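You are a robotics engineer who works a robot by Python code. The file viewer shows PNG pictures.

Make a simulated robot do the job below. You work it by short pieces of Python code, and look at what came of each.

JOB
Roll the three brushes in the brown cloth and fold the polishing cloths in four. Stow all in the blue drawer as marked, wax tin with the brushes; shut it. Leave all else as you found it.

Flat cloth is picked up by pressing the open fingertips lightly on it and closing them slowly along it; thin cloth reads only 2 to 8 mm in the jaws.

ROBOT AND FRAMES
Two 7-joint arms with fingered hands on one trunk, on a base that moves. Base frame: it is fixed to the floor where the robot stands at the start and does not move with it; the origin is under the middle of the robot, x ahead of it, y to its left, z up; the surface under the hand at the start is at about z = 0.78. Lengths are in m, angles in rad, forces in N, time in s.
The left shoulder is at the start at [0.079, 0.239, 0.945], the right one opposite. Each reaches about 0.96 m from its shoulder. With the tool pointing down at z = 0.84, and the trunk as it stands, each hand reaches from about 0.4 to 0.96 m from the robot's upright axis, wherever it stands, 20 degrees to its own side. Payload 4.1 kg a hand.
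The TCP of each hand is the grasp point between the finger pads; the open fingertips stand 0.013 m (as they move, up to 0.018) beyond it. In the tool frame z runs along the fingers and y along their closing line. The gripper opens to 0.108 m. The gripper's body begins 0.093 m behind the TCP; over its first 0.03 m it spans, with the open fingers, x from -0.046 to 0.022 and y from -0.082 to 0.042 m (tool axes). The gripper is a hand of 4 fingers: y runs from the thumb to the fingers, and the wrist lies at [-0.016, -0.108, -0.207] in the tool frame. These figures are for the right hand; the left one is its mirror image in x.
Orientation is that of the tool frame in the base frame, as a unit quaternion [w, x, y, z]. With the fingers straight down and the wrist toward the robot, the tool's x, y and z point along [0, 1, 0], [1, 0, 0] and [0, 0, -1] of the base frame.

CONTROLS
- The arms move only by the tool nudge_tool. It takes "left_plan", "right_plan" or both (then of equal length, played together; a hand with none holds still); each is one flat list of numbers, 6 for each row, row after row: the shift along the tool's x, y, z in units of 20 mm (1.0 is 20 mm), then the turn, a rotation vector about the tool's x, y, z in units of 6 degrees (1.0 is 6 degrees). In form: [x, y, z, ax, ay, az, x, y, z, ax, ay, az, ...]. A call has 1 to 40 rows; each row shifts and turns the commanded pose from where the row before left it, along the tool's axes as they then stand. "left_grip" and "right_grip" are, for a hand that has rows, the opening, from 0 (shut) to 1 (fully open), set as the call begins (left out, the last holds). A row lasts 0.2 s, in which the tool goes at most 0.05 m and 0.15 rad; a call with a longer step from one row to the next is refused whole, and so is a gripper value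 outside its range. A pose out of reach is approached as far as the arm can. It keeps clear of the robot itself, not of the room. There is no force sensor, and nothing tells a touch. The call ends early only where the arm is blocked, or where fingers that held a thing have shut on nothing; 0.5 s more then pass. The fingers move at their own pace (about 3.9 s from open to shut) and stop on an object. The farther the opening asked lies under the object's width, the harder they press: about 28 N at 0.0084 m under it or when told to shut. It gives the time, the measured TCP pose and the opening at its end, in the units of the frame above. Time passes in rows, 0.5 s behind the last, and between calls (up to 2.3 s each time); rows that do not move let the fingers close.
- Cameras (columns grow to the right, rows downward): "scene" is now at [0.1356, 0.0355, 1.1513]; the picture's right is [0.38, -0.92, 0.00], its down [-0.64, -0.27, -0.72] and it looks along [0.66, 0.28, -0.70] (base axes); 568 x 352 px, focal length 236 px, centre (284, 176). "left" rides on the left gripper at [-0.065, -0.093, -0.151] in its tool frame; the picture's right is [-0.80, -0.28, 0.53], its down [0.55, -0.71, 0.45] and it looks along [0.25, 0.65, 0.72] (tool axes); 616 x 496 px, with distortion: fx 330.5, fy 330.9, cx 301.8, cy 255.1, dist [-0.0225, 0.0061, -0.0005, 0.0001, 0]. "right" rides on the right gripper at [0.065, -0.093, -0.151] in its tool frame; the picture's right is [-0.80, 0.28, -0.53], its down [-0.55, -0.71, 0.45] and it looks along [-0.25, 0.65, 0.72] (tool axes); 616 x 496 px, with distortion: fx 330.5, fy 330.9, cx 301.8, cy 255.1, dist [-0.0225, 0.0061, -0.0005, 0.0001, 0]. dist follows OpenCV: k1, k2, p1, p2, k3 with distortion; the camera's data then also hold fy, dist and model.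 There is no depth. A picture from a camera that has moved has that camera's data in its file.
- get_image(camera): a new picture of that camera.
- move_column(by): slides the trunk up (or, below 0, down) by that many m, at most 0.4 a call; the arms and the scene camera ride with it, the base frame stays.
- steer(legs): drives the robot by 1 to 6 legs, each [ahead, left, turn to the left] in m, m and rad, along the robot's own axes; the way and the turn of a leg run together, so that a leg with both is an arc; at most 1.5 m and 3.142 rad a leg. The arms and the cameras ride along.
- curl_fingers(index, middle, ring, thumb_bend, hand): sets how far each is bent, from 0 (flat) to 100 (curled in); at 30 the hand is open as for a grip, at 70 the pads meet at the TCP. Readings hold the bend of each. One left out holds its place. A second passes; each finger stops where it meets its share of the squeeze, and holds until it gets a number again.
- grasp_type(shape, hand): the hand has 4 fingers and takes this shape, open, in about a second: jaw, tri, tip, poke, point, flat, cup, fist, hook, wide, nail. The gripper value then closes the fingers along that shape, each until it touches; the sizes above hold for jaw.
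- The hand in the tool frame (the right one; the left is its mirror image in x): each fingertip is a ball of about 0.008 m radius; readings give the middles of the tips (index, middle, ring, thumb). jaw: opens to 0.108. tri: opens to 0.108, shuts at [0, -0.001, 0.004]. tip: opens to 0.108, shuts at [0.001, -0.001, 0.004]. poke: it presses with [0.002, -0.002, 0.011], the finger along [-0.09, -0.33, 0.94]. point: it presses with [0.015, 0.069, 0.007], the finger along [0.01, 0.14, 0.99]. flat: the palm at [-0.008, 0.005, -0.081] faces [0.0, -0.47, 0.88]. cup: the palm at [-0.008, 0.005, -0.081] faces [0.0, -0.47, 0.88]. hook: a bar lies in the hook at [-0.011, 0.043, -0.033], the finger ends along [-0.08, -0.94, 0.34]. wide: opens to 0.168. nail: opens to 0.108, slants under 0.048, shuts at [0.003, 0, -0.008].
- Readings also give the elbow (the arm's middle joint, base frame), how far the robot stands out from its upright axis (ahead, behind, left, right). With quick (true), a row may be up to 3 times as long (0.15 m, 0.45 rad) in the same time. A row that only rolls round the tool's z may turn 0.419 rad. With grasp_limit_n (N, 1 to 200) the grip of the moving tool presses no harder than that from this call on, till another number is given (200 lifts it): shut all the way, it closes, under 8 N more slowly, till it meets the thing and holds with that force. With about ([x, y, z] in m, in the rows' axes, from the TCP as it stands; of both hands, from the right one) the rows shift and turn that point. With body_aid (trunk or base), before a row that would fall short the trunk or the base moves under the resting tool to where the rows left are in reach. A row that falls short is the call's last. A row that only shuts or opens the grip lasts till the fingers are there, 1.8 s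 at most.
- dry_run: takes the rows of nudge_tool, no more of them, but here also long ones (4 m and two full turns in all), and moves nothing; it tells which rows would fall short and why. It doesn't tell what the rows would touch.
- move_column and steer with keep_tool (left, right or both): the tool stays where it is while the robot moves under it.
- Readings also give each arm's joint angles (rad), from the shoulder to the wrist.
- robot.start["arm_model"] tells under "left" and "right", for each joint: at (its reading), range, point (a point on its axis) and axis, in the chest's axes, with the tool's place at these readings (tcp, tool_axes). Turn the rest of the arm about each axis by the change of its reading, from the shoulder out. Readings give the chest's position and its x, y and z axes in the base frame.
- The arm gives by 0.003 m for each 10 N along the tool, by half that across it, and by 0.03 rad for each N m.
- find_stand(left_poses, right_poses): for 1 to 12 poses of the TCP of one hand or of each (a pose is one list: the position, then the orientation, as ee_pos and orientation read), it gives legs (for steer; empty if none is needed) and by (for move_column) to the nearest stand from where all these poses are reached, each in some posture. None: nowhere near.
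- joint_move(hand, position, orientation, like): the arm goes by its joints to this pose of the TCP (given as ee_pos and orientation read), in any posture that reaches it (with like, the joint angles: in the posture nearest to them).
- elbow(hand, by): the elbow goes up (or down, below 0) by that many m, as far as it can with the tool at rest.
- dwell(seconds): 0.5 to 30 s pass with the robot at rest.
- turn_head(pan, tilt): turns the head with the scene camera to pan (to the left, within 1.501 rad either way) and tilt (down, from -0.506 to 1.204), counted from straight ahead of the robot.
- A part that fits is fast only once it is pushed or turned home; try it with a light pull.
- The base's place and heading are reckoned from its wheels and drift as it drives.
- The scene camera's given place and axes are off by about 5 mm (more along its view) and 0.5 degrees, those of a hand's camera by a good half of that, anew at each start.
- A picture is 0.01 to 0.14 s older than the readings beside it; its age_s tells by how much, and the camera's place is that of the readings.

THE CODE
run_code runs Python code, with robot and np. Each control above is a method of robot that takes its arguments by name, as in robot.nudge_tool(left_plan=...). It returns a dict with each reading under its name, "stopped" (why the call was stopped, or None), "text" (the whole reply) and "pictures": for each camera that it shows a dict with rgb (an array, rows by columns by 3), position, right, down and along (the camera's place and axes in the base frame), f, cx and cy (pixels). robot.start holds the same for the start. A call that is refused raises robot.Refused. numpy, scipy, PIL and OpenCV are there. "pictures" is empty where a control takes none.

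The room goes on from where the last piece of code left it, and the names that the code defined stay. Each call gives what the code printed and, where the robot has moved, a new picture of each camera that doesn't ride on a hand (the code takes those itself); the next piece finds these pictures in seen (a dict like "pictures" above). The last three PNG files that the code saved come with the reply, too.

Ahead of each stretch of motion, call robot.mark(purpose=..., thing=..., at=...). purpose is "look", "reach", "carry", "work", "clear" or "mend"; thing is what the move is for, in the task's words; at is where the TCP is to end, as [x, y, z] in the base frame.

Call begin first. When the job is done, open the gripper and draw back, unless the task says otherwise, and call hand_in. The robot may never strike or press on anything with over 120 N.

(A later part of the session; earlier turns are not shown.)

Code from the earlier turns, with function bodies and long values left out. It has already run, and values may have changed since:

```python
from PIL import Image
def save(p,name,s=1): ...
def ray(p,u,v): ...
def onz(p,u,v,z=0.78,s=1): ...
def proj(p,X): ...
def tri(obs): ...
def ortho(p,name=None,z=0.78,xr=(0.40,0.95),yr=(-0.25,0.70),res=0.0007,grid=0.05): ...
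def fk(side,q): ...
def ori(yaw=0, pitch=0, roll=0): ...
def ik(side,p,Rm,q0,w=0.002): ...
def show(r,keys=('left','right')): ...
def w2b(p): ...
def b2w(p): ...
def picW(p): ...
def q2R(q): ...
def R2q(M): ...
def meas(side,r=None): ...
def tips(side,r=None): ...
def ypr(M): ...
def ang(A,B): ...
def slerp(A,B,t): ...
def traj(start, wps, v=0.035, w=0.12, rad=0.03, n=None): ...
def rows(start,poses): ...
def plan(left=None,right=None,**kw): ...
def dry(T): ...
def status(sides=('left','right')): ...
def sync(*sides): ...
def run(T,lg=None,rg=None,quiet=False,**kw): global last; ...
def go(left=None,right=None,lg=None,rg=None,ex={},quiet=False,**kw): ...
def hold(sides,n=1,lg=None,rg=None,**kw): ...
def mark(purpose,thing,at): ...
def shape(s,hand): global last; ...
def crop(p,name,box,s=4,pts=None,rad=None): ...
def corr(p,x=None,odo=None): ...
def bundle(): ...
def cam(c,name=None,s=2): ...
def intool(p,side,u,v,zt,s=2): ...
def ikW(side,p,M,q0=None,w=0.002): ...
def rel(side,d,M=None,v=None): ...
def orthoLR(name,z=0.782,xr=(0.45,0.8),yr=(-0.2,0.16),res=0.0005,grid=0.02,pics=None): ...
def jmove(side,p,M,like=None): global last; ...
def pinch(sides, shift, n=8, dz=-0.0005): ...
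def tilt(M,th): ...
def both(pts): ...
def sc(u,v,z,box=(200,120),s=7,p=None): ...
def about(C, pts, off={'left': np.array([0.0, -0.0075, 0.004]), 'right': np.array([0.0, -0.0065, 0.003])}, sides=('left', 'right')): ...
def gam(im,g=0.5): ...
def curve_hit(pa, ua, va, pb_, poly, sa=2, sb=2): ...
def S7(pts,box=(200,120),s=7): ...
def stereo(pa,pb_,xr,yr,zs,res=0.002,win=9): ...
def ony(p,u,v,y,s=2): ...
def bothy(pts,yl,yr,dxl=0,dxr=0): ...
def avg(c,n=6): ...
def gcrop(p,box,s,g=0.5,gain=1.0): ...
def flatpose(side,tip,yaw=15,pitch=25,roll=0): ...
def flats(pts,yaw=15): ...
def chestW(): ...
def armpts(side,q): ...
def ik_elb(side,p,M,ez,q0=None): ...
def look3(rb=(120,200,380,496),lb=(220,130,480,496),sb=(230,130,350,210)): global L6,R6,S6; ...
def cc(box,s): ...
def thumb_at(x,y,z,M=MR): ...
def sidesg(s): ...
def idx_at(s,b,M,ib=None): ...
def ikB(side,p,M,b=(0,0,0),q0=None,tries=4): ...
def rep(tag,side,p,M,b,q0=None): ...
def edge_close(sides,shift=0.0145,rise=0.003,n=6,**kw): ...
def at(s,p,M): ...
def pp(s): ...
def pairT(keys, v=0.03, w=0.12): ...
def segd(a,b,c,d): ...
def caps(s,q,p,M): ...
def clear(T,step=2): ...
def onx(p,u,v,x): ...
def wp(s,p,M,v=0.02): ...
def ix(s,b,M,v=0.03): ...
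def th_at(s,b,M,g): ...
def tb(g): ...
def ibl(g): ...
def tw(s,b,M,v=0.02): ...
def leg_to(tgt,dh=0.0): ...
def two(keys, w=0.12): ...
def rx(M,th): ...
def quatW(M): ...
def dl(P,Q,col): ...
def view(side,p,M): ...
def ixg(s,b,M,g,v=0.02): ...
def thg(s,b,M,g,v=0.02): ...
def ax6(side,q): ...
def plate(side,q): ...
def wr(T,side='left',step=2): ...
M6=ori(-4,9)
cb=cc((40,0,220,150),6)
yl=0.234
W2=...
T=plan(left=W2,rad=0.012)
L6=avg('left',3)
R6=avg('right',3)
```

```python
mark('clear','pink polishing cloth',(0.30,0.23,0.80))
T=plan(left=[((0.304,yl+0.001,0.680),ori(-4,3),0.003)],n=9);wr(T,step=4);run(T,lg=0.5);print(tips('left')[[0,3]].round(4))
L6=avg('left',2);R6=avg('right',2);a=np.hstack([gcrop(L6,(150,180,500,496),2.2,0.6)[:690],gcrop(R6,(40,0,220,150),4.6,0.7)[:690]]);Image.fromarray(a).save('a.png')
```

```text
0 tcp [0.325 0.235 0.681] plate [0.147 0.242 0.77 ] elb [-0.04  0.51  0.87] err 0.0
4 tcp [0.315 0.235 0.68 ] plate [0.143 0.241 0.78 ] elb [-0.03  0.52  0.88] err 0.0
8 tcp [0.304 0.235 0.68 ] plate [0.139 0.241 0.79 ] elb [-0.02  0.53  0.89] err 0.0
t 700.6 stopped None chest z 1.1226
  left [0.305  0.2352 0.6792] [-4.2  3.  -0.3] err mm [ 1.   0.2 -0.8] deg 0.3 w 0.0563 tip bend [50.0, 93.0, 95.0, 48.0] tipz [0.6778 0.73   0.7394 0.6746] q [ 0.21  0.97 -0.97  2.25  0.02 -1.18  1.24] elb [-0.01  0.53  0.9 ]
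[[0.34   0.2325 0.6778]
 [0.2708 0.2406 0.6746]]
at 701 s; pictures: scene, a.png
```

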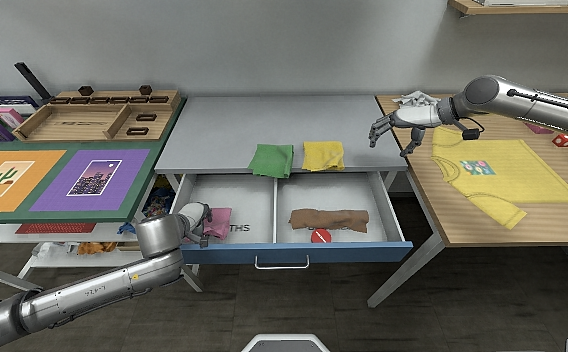

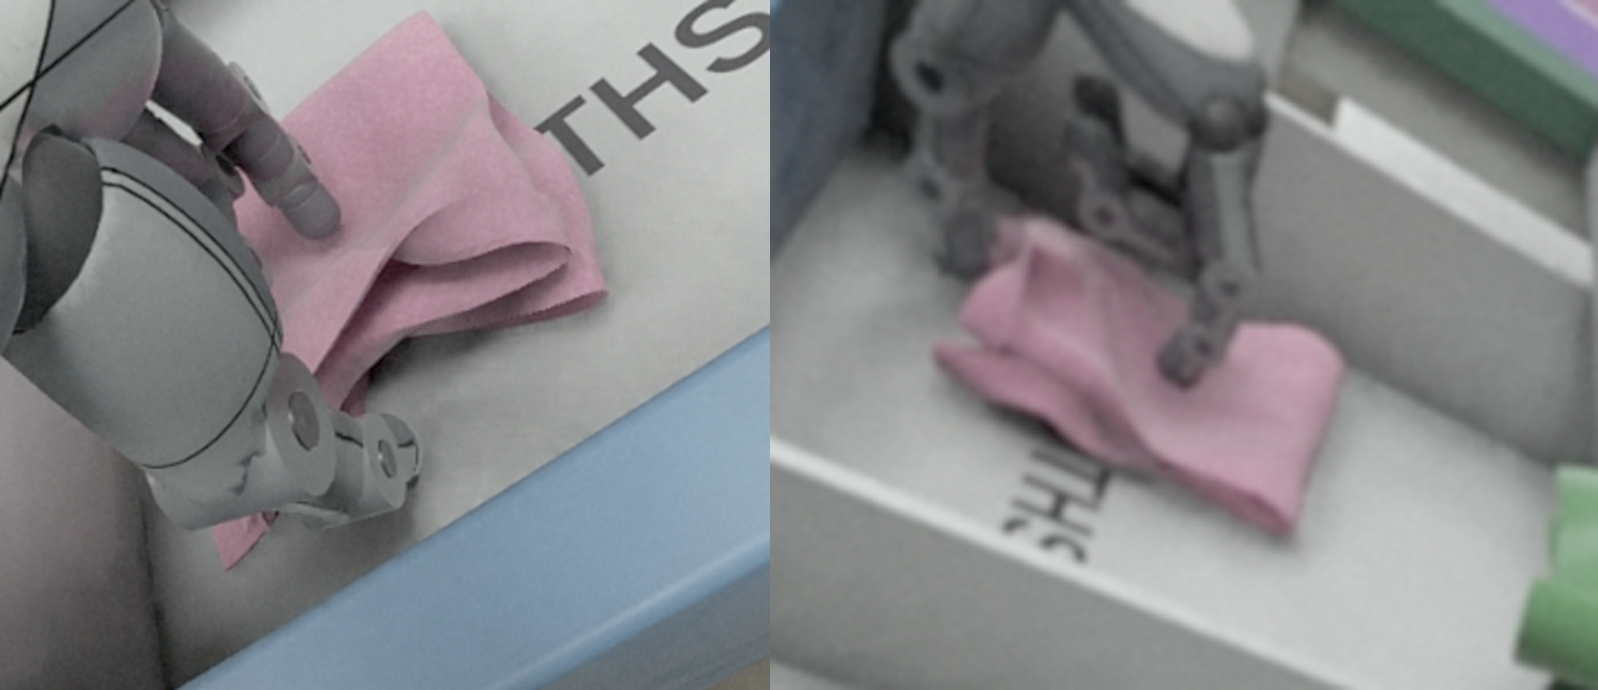

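```python
import linecache, inspect
status()
print(tips('left'))
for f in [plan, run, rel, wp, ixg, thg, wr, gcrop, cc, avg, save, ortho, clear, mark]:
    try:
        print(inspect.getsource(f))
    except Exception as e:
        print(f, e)
ks=sorted([k for k in linecache.cache if k.startswith('code')], key=lambda k:int(''.join(c for c in k if c.isdigit()) or 0))
print(ks[-5:])
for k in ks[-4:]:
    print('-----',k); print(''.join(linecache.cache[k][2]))
```

```text
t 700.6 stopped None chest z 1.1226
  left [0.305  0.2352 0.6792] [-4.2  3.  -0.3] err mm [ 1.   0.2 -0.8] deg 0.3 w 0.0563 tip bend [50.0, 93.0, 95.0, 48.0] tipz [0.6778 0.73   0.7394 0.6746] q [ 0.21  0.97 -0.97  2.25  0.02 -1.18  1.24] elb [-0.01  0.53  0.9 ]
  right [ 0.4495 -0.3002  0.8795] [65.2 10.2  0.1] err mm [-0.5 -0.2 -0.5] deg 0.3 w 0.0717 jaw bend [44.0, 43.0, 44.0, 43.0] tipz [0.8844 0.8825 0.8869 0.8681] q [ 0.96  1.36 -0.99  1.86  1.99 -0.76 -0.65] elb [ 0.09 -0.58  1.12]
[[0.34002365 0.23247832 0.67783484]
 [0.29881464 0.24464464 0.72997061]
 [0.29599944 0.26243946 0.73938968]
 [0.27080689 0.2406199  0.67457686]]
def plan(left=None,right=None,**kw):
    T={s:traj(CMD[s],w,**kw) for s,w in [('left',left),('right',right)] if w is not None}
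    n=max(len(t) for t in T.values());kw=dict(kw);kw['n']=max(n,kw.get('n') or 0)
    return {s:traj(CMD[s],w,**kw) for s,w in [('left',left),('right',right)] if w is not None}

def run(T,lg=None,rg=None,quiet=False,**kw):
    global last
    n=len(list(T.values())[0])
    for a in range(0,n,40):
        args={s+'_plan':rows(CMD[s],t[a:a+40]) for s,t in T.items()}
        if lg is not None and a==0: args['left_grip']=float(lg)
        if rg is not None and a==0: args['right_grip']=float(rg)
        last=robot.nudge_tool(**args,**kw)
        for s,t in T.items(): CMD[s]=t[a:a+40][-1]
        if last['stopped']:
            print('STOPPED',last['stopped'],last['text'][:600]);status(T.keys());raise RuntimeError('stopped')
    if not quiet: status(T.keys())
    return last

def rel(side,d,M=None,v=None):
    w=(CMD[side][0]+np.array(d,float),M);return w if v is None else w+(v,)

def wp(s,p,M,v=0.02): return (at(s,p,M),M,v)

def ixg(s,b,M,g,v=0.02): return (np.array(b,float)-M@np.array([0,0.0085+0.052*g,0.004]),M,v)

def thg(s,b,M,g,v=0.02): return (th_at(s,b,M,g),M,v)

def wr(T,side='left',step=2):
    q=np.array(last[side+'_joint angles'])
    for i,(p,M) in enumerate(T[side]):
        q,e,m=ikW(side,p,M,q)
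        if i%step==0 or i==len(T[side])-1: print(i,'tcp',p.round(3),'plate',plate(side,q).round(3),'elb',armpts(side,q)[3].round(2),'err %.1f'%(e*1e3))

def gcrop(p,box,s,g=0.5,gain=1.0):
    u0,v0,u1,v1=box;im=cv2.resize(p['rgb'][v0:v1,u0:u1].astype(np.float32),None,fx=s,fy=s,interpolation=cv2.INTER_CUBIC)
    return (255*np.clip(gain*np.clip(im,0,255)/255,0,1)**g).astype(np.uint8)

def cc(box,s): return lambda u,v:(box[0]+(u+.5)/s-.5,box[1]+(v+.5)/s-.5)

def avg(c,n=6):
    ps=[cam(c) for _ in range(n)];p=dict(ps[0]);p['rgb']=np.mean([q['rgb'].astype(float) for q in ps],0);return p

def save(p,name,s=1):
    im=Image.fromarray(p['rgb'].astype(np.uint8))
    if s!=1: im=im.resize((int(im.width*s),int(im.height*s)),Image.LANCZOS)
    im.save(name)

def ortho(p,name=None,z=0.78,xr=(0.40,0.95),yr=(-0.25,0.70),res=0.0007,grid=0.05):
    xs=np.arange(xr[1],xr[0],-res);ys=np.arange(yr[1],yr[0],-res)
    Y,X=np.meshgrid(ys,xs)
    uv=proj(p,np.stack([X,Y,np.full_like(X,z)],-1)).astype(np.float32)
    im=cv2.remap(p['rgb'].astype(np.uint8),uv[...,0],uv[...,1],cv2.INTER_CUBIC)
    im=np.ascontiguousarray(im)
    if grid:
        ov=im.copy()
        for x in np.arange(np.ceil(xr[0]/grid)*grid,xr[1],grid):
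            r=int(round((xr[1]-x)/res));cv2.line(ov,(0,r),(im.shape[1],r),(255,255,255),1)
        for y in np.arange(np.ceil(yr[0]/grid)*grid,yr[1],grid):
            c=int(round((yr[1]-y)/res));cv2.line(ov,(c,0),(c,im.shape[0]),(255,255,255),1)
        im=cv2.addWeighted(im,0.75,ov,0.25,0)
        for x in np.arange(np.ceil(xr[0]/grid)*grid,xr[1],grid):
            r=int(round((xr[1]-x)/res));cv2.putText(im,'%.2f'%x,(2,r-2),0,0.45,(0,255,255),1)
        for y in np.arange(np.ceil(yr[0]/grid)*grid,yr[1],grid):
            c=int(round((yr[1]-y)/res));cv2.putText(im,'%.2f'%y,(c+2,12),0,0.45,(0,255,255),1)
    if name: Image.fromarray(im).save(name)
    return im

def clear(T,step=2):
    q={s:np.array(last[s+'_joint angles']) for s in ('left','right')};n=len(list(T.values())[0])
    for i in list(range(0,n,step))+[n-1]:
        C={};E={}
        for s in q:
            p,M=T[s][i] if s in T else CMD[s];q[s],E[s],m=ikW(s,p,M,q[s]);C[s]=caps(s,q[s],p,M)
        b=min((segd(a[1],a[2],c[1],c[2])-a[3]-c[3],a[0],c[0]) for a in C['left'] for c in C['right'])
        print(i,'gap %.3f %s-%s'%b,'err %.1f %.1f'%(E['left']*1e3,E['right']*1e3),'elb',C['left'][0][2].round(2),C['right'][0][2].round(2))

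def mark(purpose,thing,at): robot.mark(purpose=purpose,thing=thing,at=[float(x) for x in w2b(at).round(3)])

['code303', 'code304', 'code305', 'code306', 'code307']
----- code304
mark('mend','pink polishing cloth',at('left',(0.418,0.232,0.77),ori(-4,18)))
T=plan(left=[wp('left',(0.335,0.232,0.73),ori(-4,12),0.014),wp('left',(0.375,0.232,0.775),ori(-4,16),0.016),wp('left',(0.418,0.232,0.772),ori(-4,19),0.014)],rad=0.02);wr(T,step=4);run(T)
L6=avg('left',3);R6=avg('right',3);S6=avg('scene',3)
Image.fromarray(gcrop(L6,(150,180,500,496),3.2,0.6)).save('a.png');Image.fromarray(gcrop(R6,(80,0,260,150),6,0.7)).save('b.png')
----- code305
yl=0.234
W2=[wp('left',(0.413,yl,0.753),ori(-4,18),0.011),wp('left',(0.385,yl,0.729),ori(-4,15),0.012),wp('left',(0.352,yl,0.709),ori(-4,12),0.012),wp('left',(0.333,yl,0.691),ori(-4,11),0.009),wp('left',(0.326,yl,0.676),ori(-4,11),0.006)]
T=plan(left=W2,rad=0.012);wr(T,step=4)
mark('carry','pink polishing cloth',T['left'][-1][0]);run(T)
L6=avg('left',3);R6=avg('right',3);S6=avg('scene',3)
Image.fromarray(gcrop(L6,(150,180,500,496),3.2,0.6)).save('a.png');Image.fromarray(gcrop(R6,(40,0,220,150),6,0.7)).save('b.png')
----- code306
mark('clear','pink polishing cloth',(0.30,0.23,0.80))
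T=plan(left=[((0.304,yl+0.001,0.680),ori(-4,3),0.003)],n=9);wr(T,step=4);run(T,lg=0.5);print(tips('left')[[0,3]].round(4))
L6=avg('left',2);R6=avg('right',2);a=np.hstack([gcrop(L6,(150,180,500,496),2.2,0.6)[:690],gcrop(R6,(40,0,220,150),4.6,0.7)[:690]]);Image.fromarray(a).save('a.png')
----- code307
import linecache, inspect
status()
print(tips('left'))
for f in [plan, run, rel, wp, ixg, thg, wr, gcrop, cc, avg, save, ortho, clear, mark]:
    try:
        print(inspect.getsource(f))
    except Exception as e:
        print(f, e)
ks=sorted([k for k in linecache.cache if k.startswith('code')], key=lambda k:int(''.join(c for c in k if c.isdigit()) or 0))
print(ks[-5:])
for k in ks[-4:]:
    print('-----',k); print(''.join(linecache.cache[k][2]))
at 701 s; pictures: none, as the robot has not moved
```

```python
L6=avg('left',3);R6=avg('right',3);S6=avg('scene',3)
Image.fromarray(gcrop(L6,(0,0,616,496),2,0.6)).save('a.png');Image.fromarray(gcrop(R6,(0,0,400,300),3,0.7)).save('b.png');Image.fromarray(gcrop(S6,(0,0,568,352),2.4,0.7)).save('c.png')
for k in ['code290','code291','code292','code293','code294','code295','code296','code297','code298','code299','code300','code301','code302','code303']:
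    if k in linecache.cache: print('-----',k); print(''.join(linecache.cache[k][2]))
```

```text
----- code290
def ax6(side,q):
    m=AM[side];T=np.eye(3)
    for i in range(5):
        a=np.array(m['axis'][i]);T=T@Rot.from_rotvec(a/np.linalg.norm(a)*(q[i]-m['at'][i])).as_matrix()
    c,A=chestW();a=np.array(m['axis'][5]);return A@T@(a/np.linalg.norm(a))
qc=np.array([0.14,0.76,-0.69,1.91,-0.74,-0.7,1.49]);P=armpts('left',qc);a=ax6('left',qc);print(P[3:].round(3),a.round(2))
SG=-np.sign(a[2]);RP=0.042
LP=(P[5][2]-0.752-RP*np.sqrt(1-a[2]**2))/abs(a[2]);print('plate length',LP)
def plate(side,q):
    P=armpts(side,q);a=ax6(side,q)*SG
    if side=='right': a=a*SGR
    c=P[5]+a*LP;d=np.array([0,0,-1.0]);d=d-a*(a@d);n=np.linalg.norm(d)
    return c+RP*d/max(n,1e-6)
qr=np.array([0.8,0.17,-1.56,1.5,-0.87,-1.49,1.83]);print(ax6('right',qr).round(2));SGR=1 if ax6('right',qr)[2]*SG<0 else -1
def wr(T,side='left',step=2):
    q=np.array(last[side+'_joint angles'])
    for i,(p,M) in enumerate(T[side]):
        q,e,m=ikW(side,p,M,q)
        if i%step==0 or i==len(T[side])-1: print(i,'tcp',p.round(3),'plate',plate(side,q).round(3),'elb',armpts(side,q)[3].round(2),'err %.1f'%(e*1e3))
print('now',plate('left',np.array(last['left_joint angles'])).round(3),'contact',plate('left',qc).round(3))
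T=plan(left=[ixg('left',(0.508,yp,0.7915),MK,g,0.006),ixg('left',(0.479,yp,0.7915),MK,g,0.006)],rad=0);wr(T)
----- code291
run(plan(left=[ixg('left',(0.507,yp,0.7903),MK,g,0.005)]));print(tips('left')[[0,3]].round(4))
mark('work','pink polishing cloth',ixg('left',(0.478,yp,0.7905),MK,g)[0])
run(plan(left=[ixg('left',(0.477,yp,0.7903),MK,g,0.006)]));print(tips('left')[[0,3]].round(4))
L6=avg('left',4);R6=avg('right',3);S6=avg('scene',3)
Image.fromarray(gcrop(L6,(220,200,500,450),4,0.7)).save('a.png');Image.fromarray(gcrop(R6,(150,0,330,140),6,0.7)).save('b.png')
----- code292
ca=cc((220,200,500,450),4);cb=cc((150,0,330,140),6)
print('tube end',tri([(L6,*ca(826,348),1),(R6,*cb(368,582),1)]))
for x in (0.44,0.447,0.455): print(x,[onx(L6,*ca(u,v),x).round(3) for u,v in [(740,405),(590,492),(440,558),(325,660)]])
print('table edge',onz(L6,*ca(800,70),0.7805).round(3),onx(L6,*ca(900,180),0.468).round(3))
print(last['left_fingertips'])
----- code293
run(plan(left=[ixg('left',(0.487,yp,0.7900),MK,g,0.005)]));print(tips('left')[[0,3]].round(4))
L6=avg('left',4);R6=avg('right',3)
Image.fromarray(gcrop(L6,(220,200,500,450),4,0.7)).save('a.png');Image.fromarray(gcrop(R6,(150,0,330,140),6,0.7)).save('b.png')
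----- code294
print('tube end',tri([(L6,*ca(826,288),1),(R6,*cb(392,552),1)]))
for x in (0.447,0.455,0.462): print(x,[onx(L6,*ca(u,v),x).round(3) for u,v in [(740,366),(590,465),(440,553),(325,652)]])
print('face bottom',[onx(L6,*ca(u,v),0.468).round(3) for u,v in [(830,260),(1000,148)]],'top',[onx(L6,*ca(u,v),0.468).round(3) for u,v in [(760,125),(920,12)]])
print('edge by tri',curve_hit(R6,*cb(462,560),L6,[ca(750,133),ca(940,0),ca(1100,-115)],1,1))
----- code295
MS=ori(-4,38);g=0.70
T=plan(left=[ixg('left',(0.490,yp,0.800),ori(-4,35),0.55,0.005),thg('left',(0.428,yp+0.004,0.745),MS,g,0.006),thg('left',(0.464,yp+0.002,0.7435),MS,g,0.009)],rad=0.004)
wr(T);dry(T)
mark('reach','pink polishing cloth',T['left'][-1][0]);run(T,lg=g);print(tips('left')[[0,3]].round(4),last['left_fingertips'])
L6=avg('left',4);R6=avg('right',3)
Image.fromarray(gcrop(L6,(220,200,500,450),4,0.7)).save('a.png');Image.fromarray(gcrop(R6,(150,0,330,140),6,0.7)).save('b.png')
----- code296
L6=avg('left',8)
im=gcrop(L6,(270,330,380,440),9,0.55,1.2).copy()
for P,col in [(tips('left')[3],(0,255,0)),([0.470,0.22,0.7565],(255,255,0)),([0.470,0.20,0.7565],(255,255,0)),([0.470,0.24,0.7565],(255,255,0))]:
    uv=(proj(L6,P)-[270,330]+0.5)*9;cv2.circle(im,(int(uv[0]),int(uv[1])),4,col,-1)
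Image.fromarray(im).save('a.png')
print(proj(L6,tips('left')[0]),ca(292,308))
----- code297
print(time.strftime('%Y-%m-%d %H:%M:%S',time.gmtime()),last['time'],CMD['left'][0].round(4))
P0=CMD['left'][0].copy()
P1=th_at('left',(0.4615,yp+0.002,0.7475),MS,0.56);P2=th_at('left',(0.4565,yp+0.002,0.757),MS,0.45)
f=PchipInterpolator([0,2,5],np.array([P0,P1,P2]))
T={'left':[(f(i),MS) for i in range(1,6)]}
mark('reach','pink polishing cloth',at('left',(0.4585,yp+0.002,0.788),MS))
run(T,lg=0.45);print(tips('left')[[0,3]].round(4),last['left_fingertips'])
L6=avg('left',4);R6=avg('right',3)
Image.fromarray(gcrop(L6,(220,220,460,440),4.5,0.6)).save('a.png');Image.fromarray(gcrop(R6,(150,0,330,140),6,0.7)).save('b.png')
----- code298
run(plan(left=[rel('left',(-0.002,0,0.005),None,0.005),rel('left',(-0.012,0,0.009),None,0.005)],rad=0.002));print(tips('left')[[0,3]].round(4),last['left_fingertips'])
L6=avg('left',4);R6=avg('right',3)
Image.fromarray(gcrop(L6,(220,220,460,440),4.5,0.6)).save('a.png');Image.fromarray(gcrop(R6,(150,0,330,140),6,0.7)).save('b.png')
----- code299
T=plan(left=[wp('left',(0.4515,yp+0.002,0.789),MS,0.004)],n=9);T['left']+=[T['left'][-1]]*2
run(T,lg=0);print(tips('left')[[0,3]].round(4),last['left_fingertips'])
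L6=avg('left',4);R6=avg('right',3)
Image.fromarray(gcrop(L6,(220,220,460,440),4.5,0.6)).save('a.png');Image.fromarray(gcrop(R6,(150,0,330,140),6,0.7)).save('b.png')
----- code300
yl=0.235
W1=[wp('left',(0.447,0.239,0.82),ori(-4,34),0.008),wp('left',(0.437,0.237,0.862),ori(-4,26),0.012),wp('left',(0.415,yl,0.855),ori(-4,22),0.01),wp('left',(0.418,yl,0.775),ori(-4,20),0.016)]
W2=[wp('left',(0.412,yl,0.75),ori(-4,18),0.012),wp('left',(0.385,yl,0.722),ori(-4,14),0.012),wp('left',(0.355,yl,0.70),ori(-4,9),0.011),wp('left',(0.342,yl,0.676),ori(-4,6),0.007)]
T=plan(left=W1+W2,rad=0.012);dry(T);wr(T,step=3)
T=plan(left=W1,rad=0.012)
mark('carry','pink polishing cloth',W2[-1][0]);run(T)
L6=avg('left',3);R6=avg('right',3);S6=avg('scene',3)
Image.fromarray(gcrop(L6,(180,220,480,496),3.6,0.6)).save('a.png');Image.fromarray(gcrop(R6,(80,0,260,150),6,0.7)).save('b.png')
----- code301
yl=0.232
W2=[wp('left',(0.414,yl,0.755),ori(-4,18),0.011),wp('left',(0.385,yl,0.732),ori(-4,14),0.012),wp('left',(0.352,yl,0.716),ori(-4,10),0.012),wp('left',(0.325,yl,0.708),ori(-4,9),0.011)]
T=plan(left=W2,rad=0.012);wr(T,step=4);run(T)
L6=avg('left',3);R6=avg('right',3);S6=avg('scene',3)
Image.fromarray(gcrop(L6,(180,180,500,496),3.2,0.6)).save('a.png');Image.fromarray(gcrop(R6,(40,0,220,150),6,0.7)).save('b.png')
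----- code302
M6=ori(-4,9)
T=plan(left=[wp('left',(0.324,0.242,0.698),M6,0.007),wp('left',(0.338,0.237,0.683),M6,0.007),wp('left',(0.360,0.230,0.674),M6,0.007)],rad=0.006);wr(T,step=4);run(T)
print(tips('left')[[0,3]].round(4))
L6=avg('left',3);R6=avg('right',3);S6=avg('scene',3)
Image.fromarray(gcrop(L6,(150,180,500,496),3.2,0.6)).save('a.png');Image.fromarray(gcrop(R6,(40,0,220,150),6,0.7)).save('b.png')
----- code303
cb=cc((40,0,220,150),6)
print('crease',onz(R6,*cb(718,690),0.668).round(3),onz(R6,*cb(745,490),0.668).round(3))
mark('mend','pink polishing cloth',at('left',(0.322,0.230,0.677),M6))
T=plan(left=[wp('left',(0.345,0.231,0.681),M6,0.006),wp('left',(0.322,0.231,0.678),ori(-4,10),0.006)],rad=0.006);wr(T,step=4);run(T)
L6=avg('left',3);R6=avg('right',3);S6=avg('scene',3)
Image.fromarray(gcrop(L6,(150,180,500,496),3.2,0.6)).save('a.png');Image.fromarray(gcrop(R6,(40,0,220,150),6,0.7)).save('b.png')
at 701 s; pictures: a.png, b.png, c.png
```

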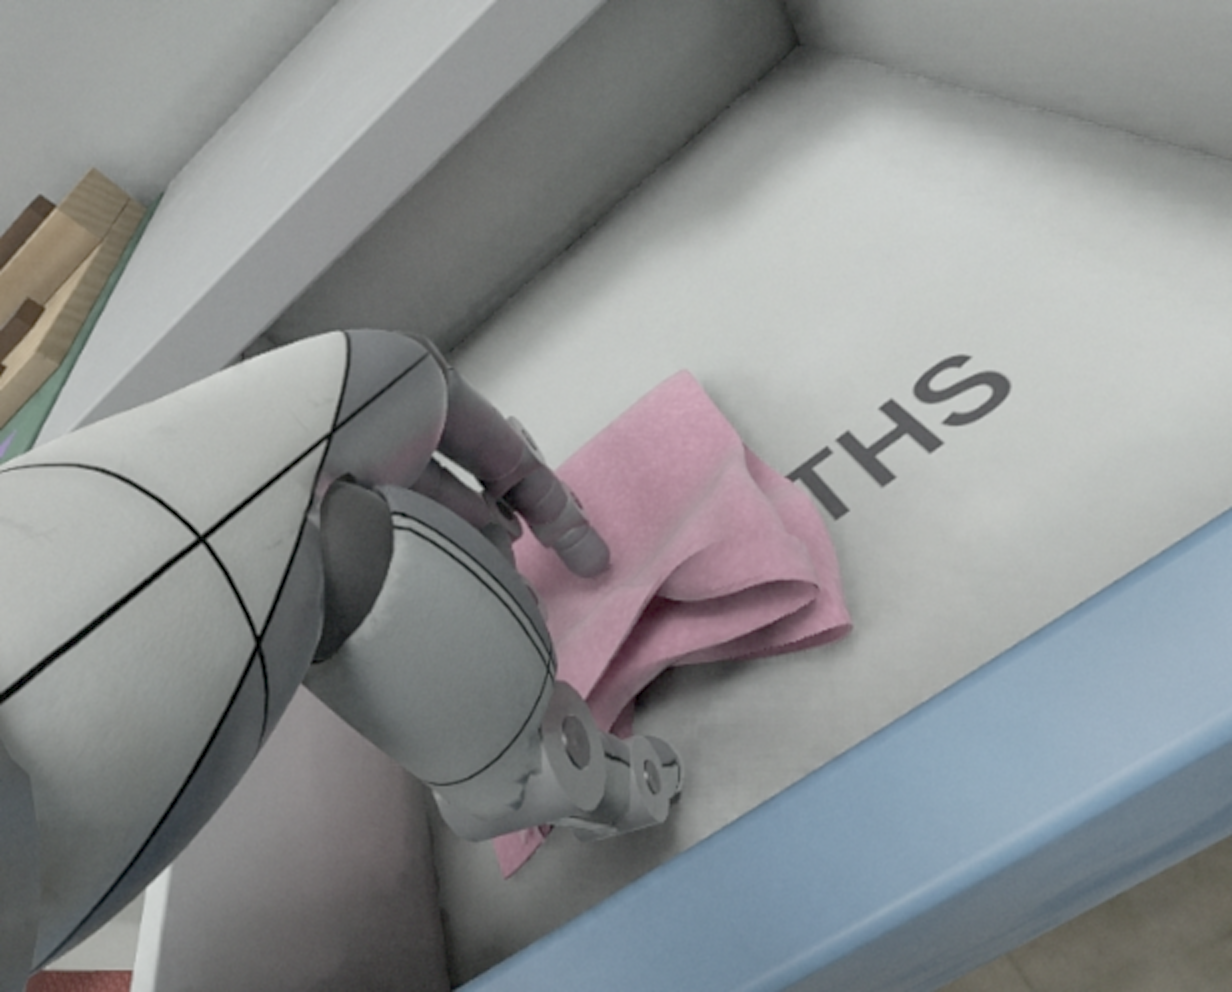

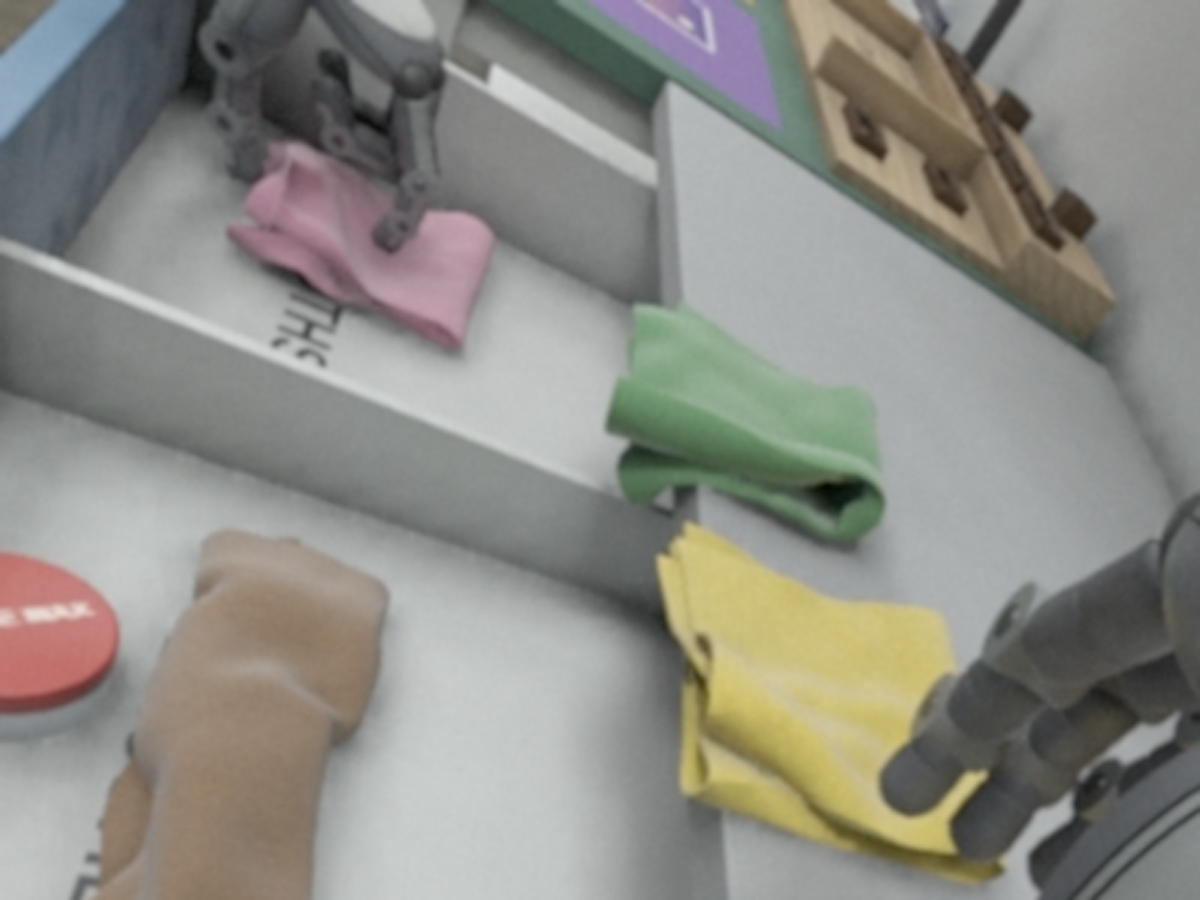

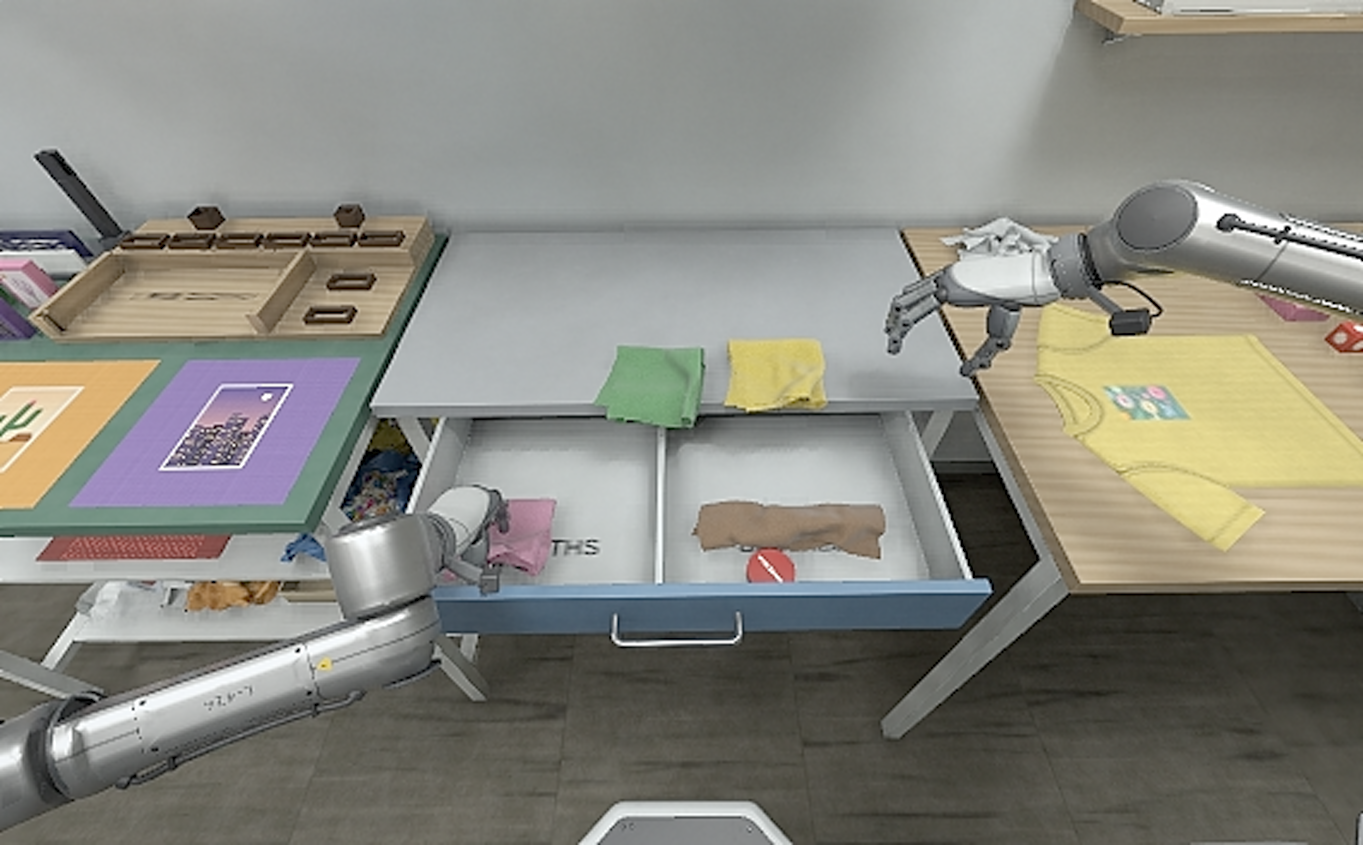

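```python
T=plan(left=[((0.293,0.235,0.688),ori(-4,-3),0.005),((0.294,0.233,0.715),ori(-4,-1),0.012),((0.315,0.215,0.79),ori(-4,12),0.02)],rad=0.01);wr(T,step=3)
mark('clear','pink polishing cloth',T['left'][-1][0]);run(T)
L6=avg('left',3);R6=avg('right',3);S6=avg('scene',3)
Image.fromarray(gcrop(L6,(100,150,500,496),3,0.6)).save('a.png');Image.fromarray(gcrop(R6,(40,0,220,150),6,0.7)).save('b.png');Image.fromarray(gcrop(S6,(160,130,400,270),5,0.7)).save('c.png')
```

```text
0 tcp [0.3   0.235 0.683] plate [0.14  0.242 0.798] elb [-0.    0.54  0.91] err 0.0
3 tcp [0.294 0.234 0.704] plate [0.139 0.245 0.826] elb [0.02 0.55 0.94] err 0.0
6 tcp [0.305 0.224 0.753] plate [0.135 0.236 0.854] elb [0.01 0.54 0.93] err 0.0
8 tcp [0.315 0.215 0.79 ] plate [0.132 0.218 0.874] elb [-0.01  0.51  0.87] err 0.0
t 702.8 stopped None chest z 1.123
  left [0.3162 0.2143 0.7894] [-4.  12.   0.1] err mm [ 1.2 -0.7 -0.6] deg 0.1 w 0.0563 tip bend [50.0, 93.0, 95.0, 48.0] tipz [0.7936 0.8385 0.8473 0.7794] q [ 0.29  0.99 -0.92  2.47 -0.02 -1.38  1.26] elb [0.01 0.54 0.91]
at 703 s; pictures: scene, a.png, b.png, c.png
```

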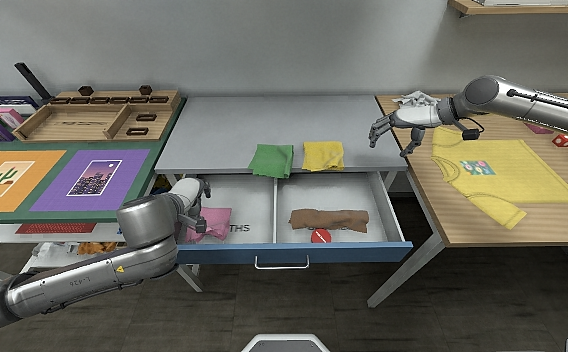

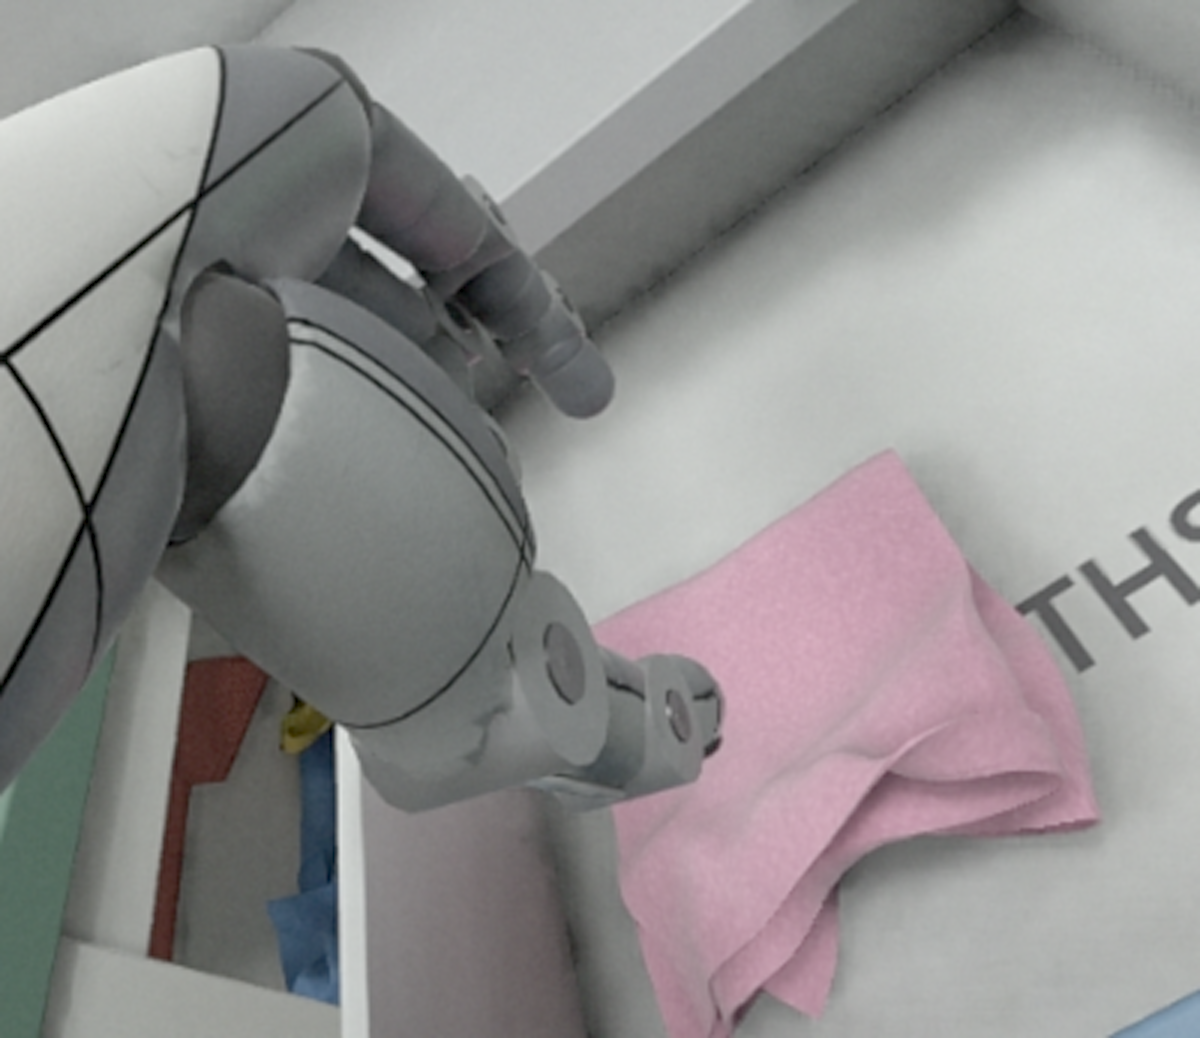

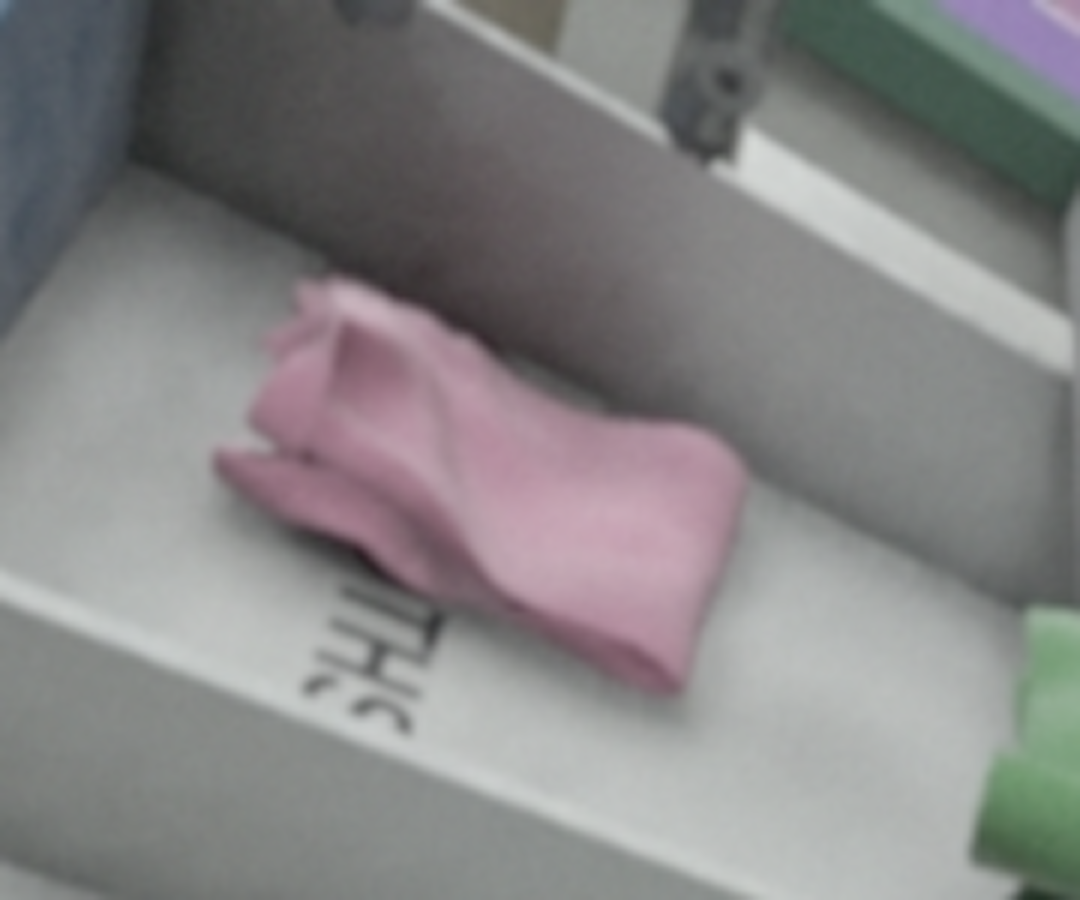

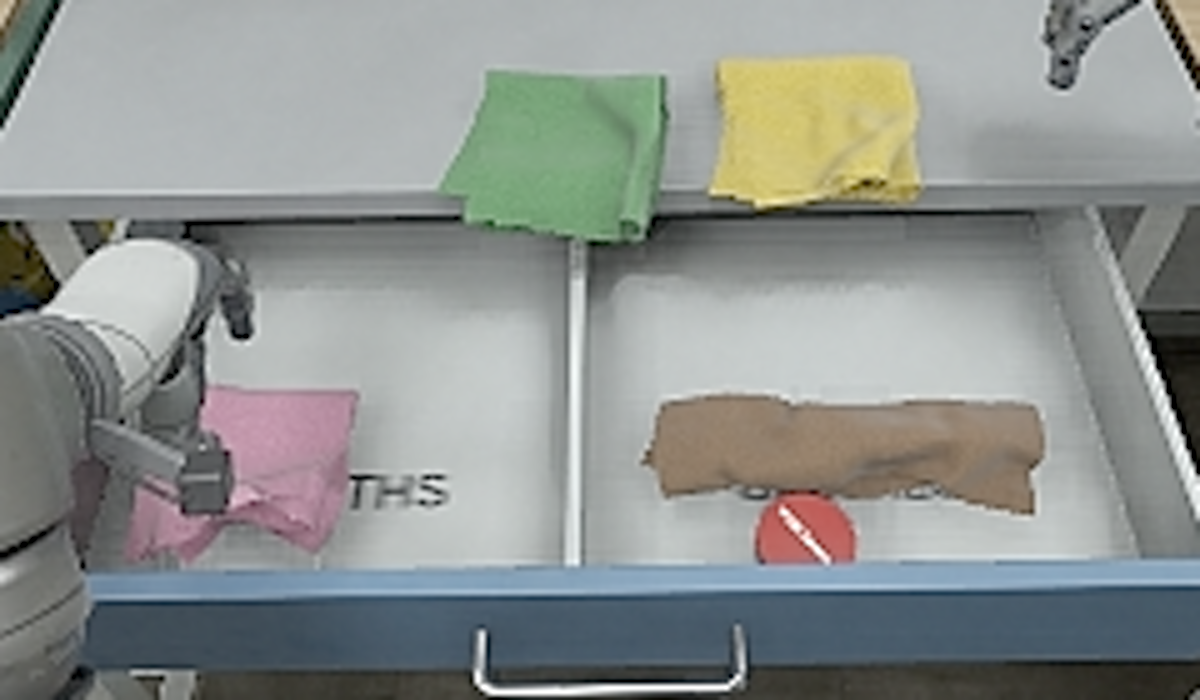

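```python
ca=cc((100,150,500,496),3);cb=cc((40,0,220,150),6);cs=cc((160,130,400,270),5)
for n,a,b in [('lowR',(1098,822),(215,460)),('topR',(1058,775),(258,415)),('backR',(892,452),(680,690)),('cusp',(940,727),(340,322)),('notch',(890,772),(330,320))]:
    print(n,tri([(L6,*ca(*a),1),(R6,*cb(*b),1)]))
print([onz(S6,*cs(u,v),0.665).round(3) for u,v in [(357,393),(318,552),(190,560),(130,557),(225,522)]])
print([onz(L6,*ca(u,v),0.665).round(3) for u,v in [(892,452),(1098,822),(820,1015),(620,880),(700,1035)]])
```

```text
lowR (array([0.2766, 0.1813, 0.6702]), [0.0, 0.0])
topR (array([0.2828, 0.1817, 0.6863]), [0.0005, 0.0005])
backR (array([0.3902, 0.1736, 0.6694]), [0.0003, 0.0003])
cusp (array([0.293 , 0.1948, 0.7112]), [0.0014, 0.0014])
notch (array([0.2914, 0.2093, 0.7044]), [0.0007, 0.0007])
[array([0.391, 0.176, 0.665]), array([0.277, 0.183, 0.665]), array([0.273, 0.26 , 0.665]), array([0.275, 0.297, 0.665]), array([0.298, 0.244, 0.665])]
[array([0.394, 0.174, 0.665]), array([0.278, 0.182, 0.665]), array([0.272, 0.259, 0.665]), array([0.323, 0.303, 0.665]), array([0.28 , 0.291, 0.665])]
at 703 s; pictures: none, as the robot has not moved
```

```python
print('front inner top',[onz(S6,*cs(u,v),0.752).round(3) for u,v in [(200,575),(600,568)]])
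g=0.16;ys=0.224
Ma=ori(-4,-4);Mb=ori(-4,-15)
W=[ixg('left',(0.372,ys,0.735),ori(-4,2),g,0.014),ixg('left',(0.362,ys,0.684),Ma,g,0.012),ixg('left',(0.335,ys,0.680),ori(-4,-9),g,0.008),ixg('left',(0.292,ys,0.679),Mb,g,0.007)]
T=plan(left=W,rad=0.01);wr(T,step=3);dry(T);print(len(T['left']))
```

```text
front inner top [array([0.222, 0.218, 0.752]), array([0.224, 0.01 , 0.752])]
0 tcp [0.323 0.217 0.779] plate [0.146 0.227 0.868] elb [0.01 0.53 0.91] err 0.0
3 tcp [0.349 0.224 0.747] plate [0.183 0.238 0.853] elb [0.06 0.54 0.96] err 0.0
6 tcp [0.35  0.225 0.711] plate [0.194 0.236 0.832] elb [0.07 0.53 0.95] err 0.0
9 tcp [0.334 0.225 0.688] plate [0.189 0.234 0.821] elb [0.07 0.53 0.95] err 0.0
12 tcp [0.312 0.225 0.687] plate [0.176 0.235 0.829] elb [0.08 0.54 0.97] err 0.0
15 tcp [0.291 0.225 0.687] plate [0.163 0.236 0.836] elb [0.08 0.54 0.98] err 0.0
17 tcp [0.277 0.225 0.687] plate [0.154 0.236 0.841] elb [0.08 0.54 0.98] err 0.0
DRY 18 rows: every row is in reach
left fingertips at the last pose, as now bent (base frame): [[0.378, 0.449, 0.673], [0.355, 0.458, 0.737], [0.353, 0.476, 0.746], [0.311, 0.451, 0.693]]
18
at 703 s; pictures: scene
```

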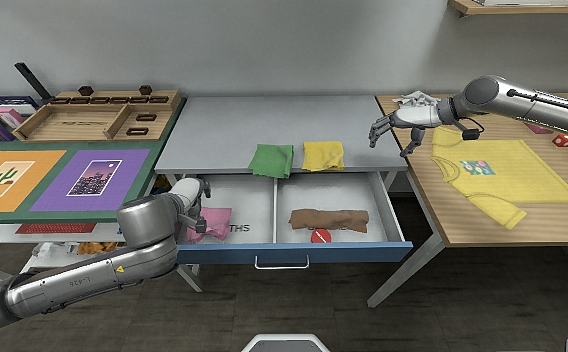

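```python
mark('work','pink polishing cloth',T['left'][-1][0]);run(T,lg=g);print(tips('left')[[0,3]].round(4))
L6=avg('left',3);R6=avg('right',3)
Image.fromarray(gcrop(L6,(100,150,500,496),3,0.6)).save('a.png');Image.fromarray(gcrop(R6,(40,0,220,150),6,0.7)).save('b.png')
```

```text
t 706.8 stopped None chest z 1.123
  left [0.2779 0.2247 0.6863] [ -4.  -15.2   0. ] err mm [ 1.1 -0.4 -0.9] deg 0.2 w 0.0154 tip bend [63.0, 93.0, 95.0, 64.0] tipz [0.6779 0.7367 0.7459 0.6887] q [ 0.38  0.97 -0.98  2.3   0.46 -1.42  1.19] elb [0.04 0.53 0.92]
[[0.2913 0.2225 0.6779]
 [0.2604 0.2259 0.6887]]
at 707 s; pictures: scene, a.png, b.png
```

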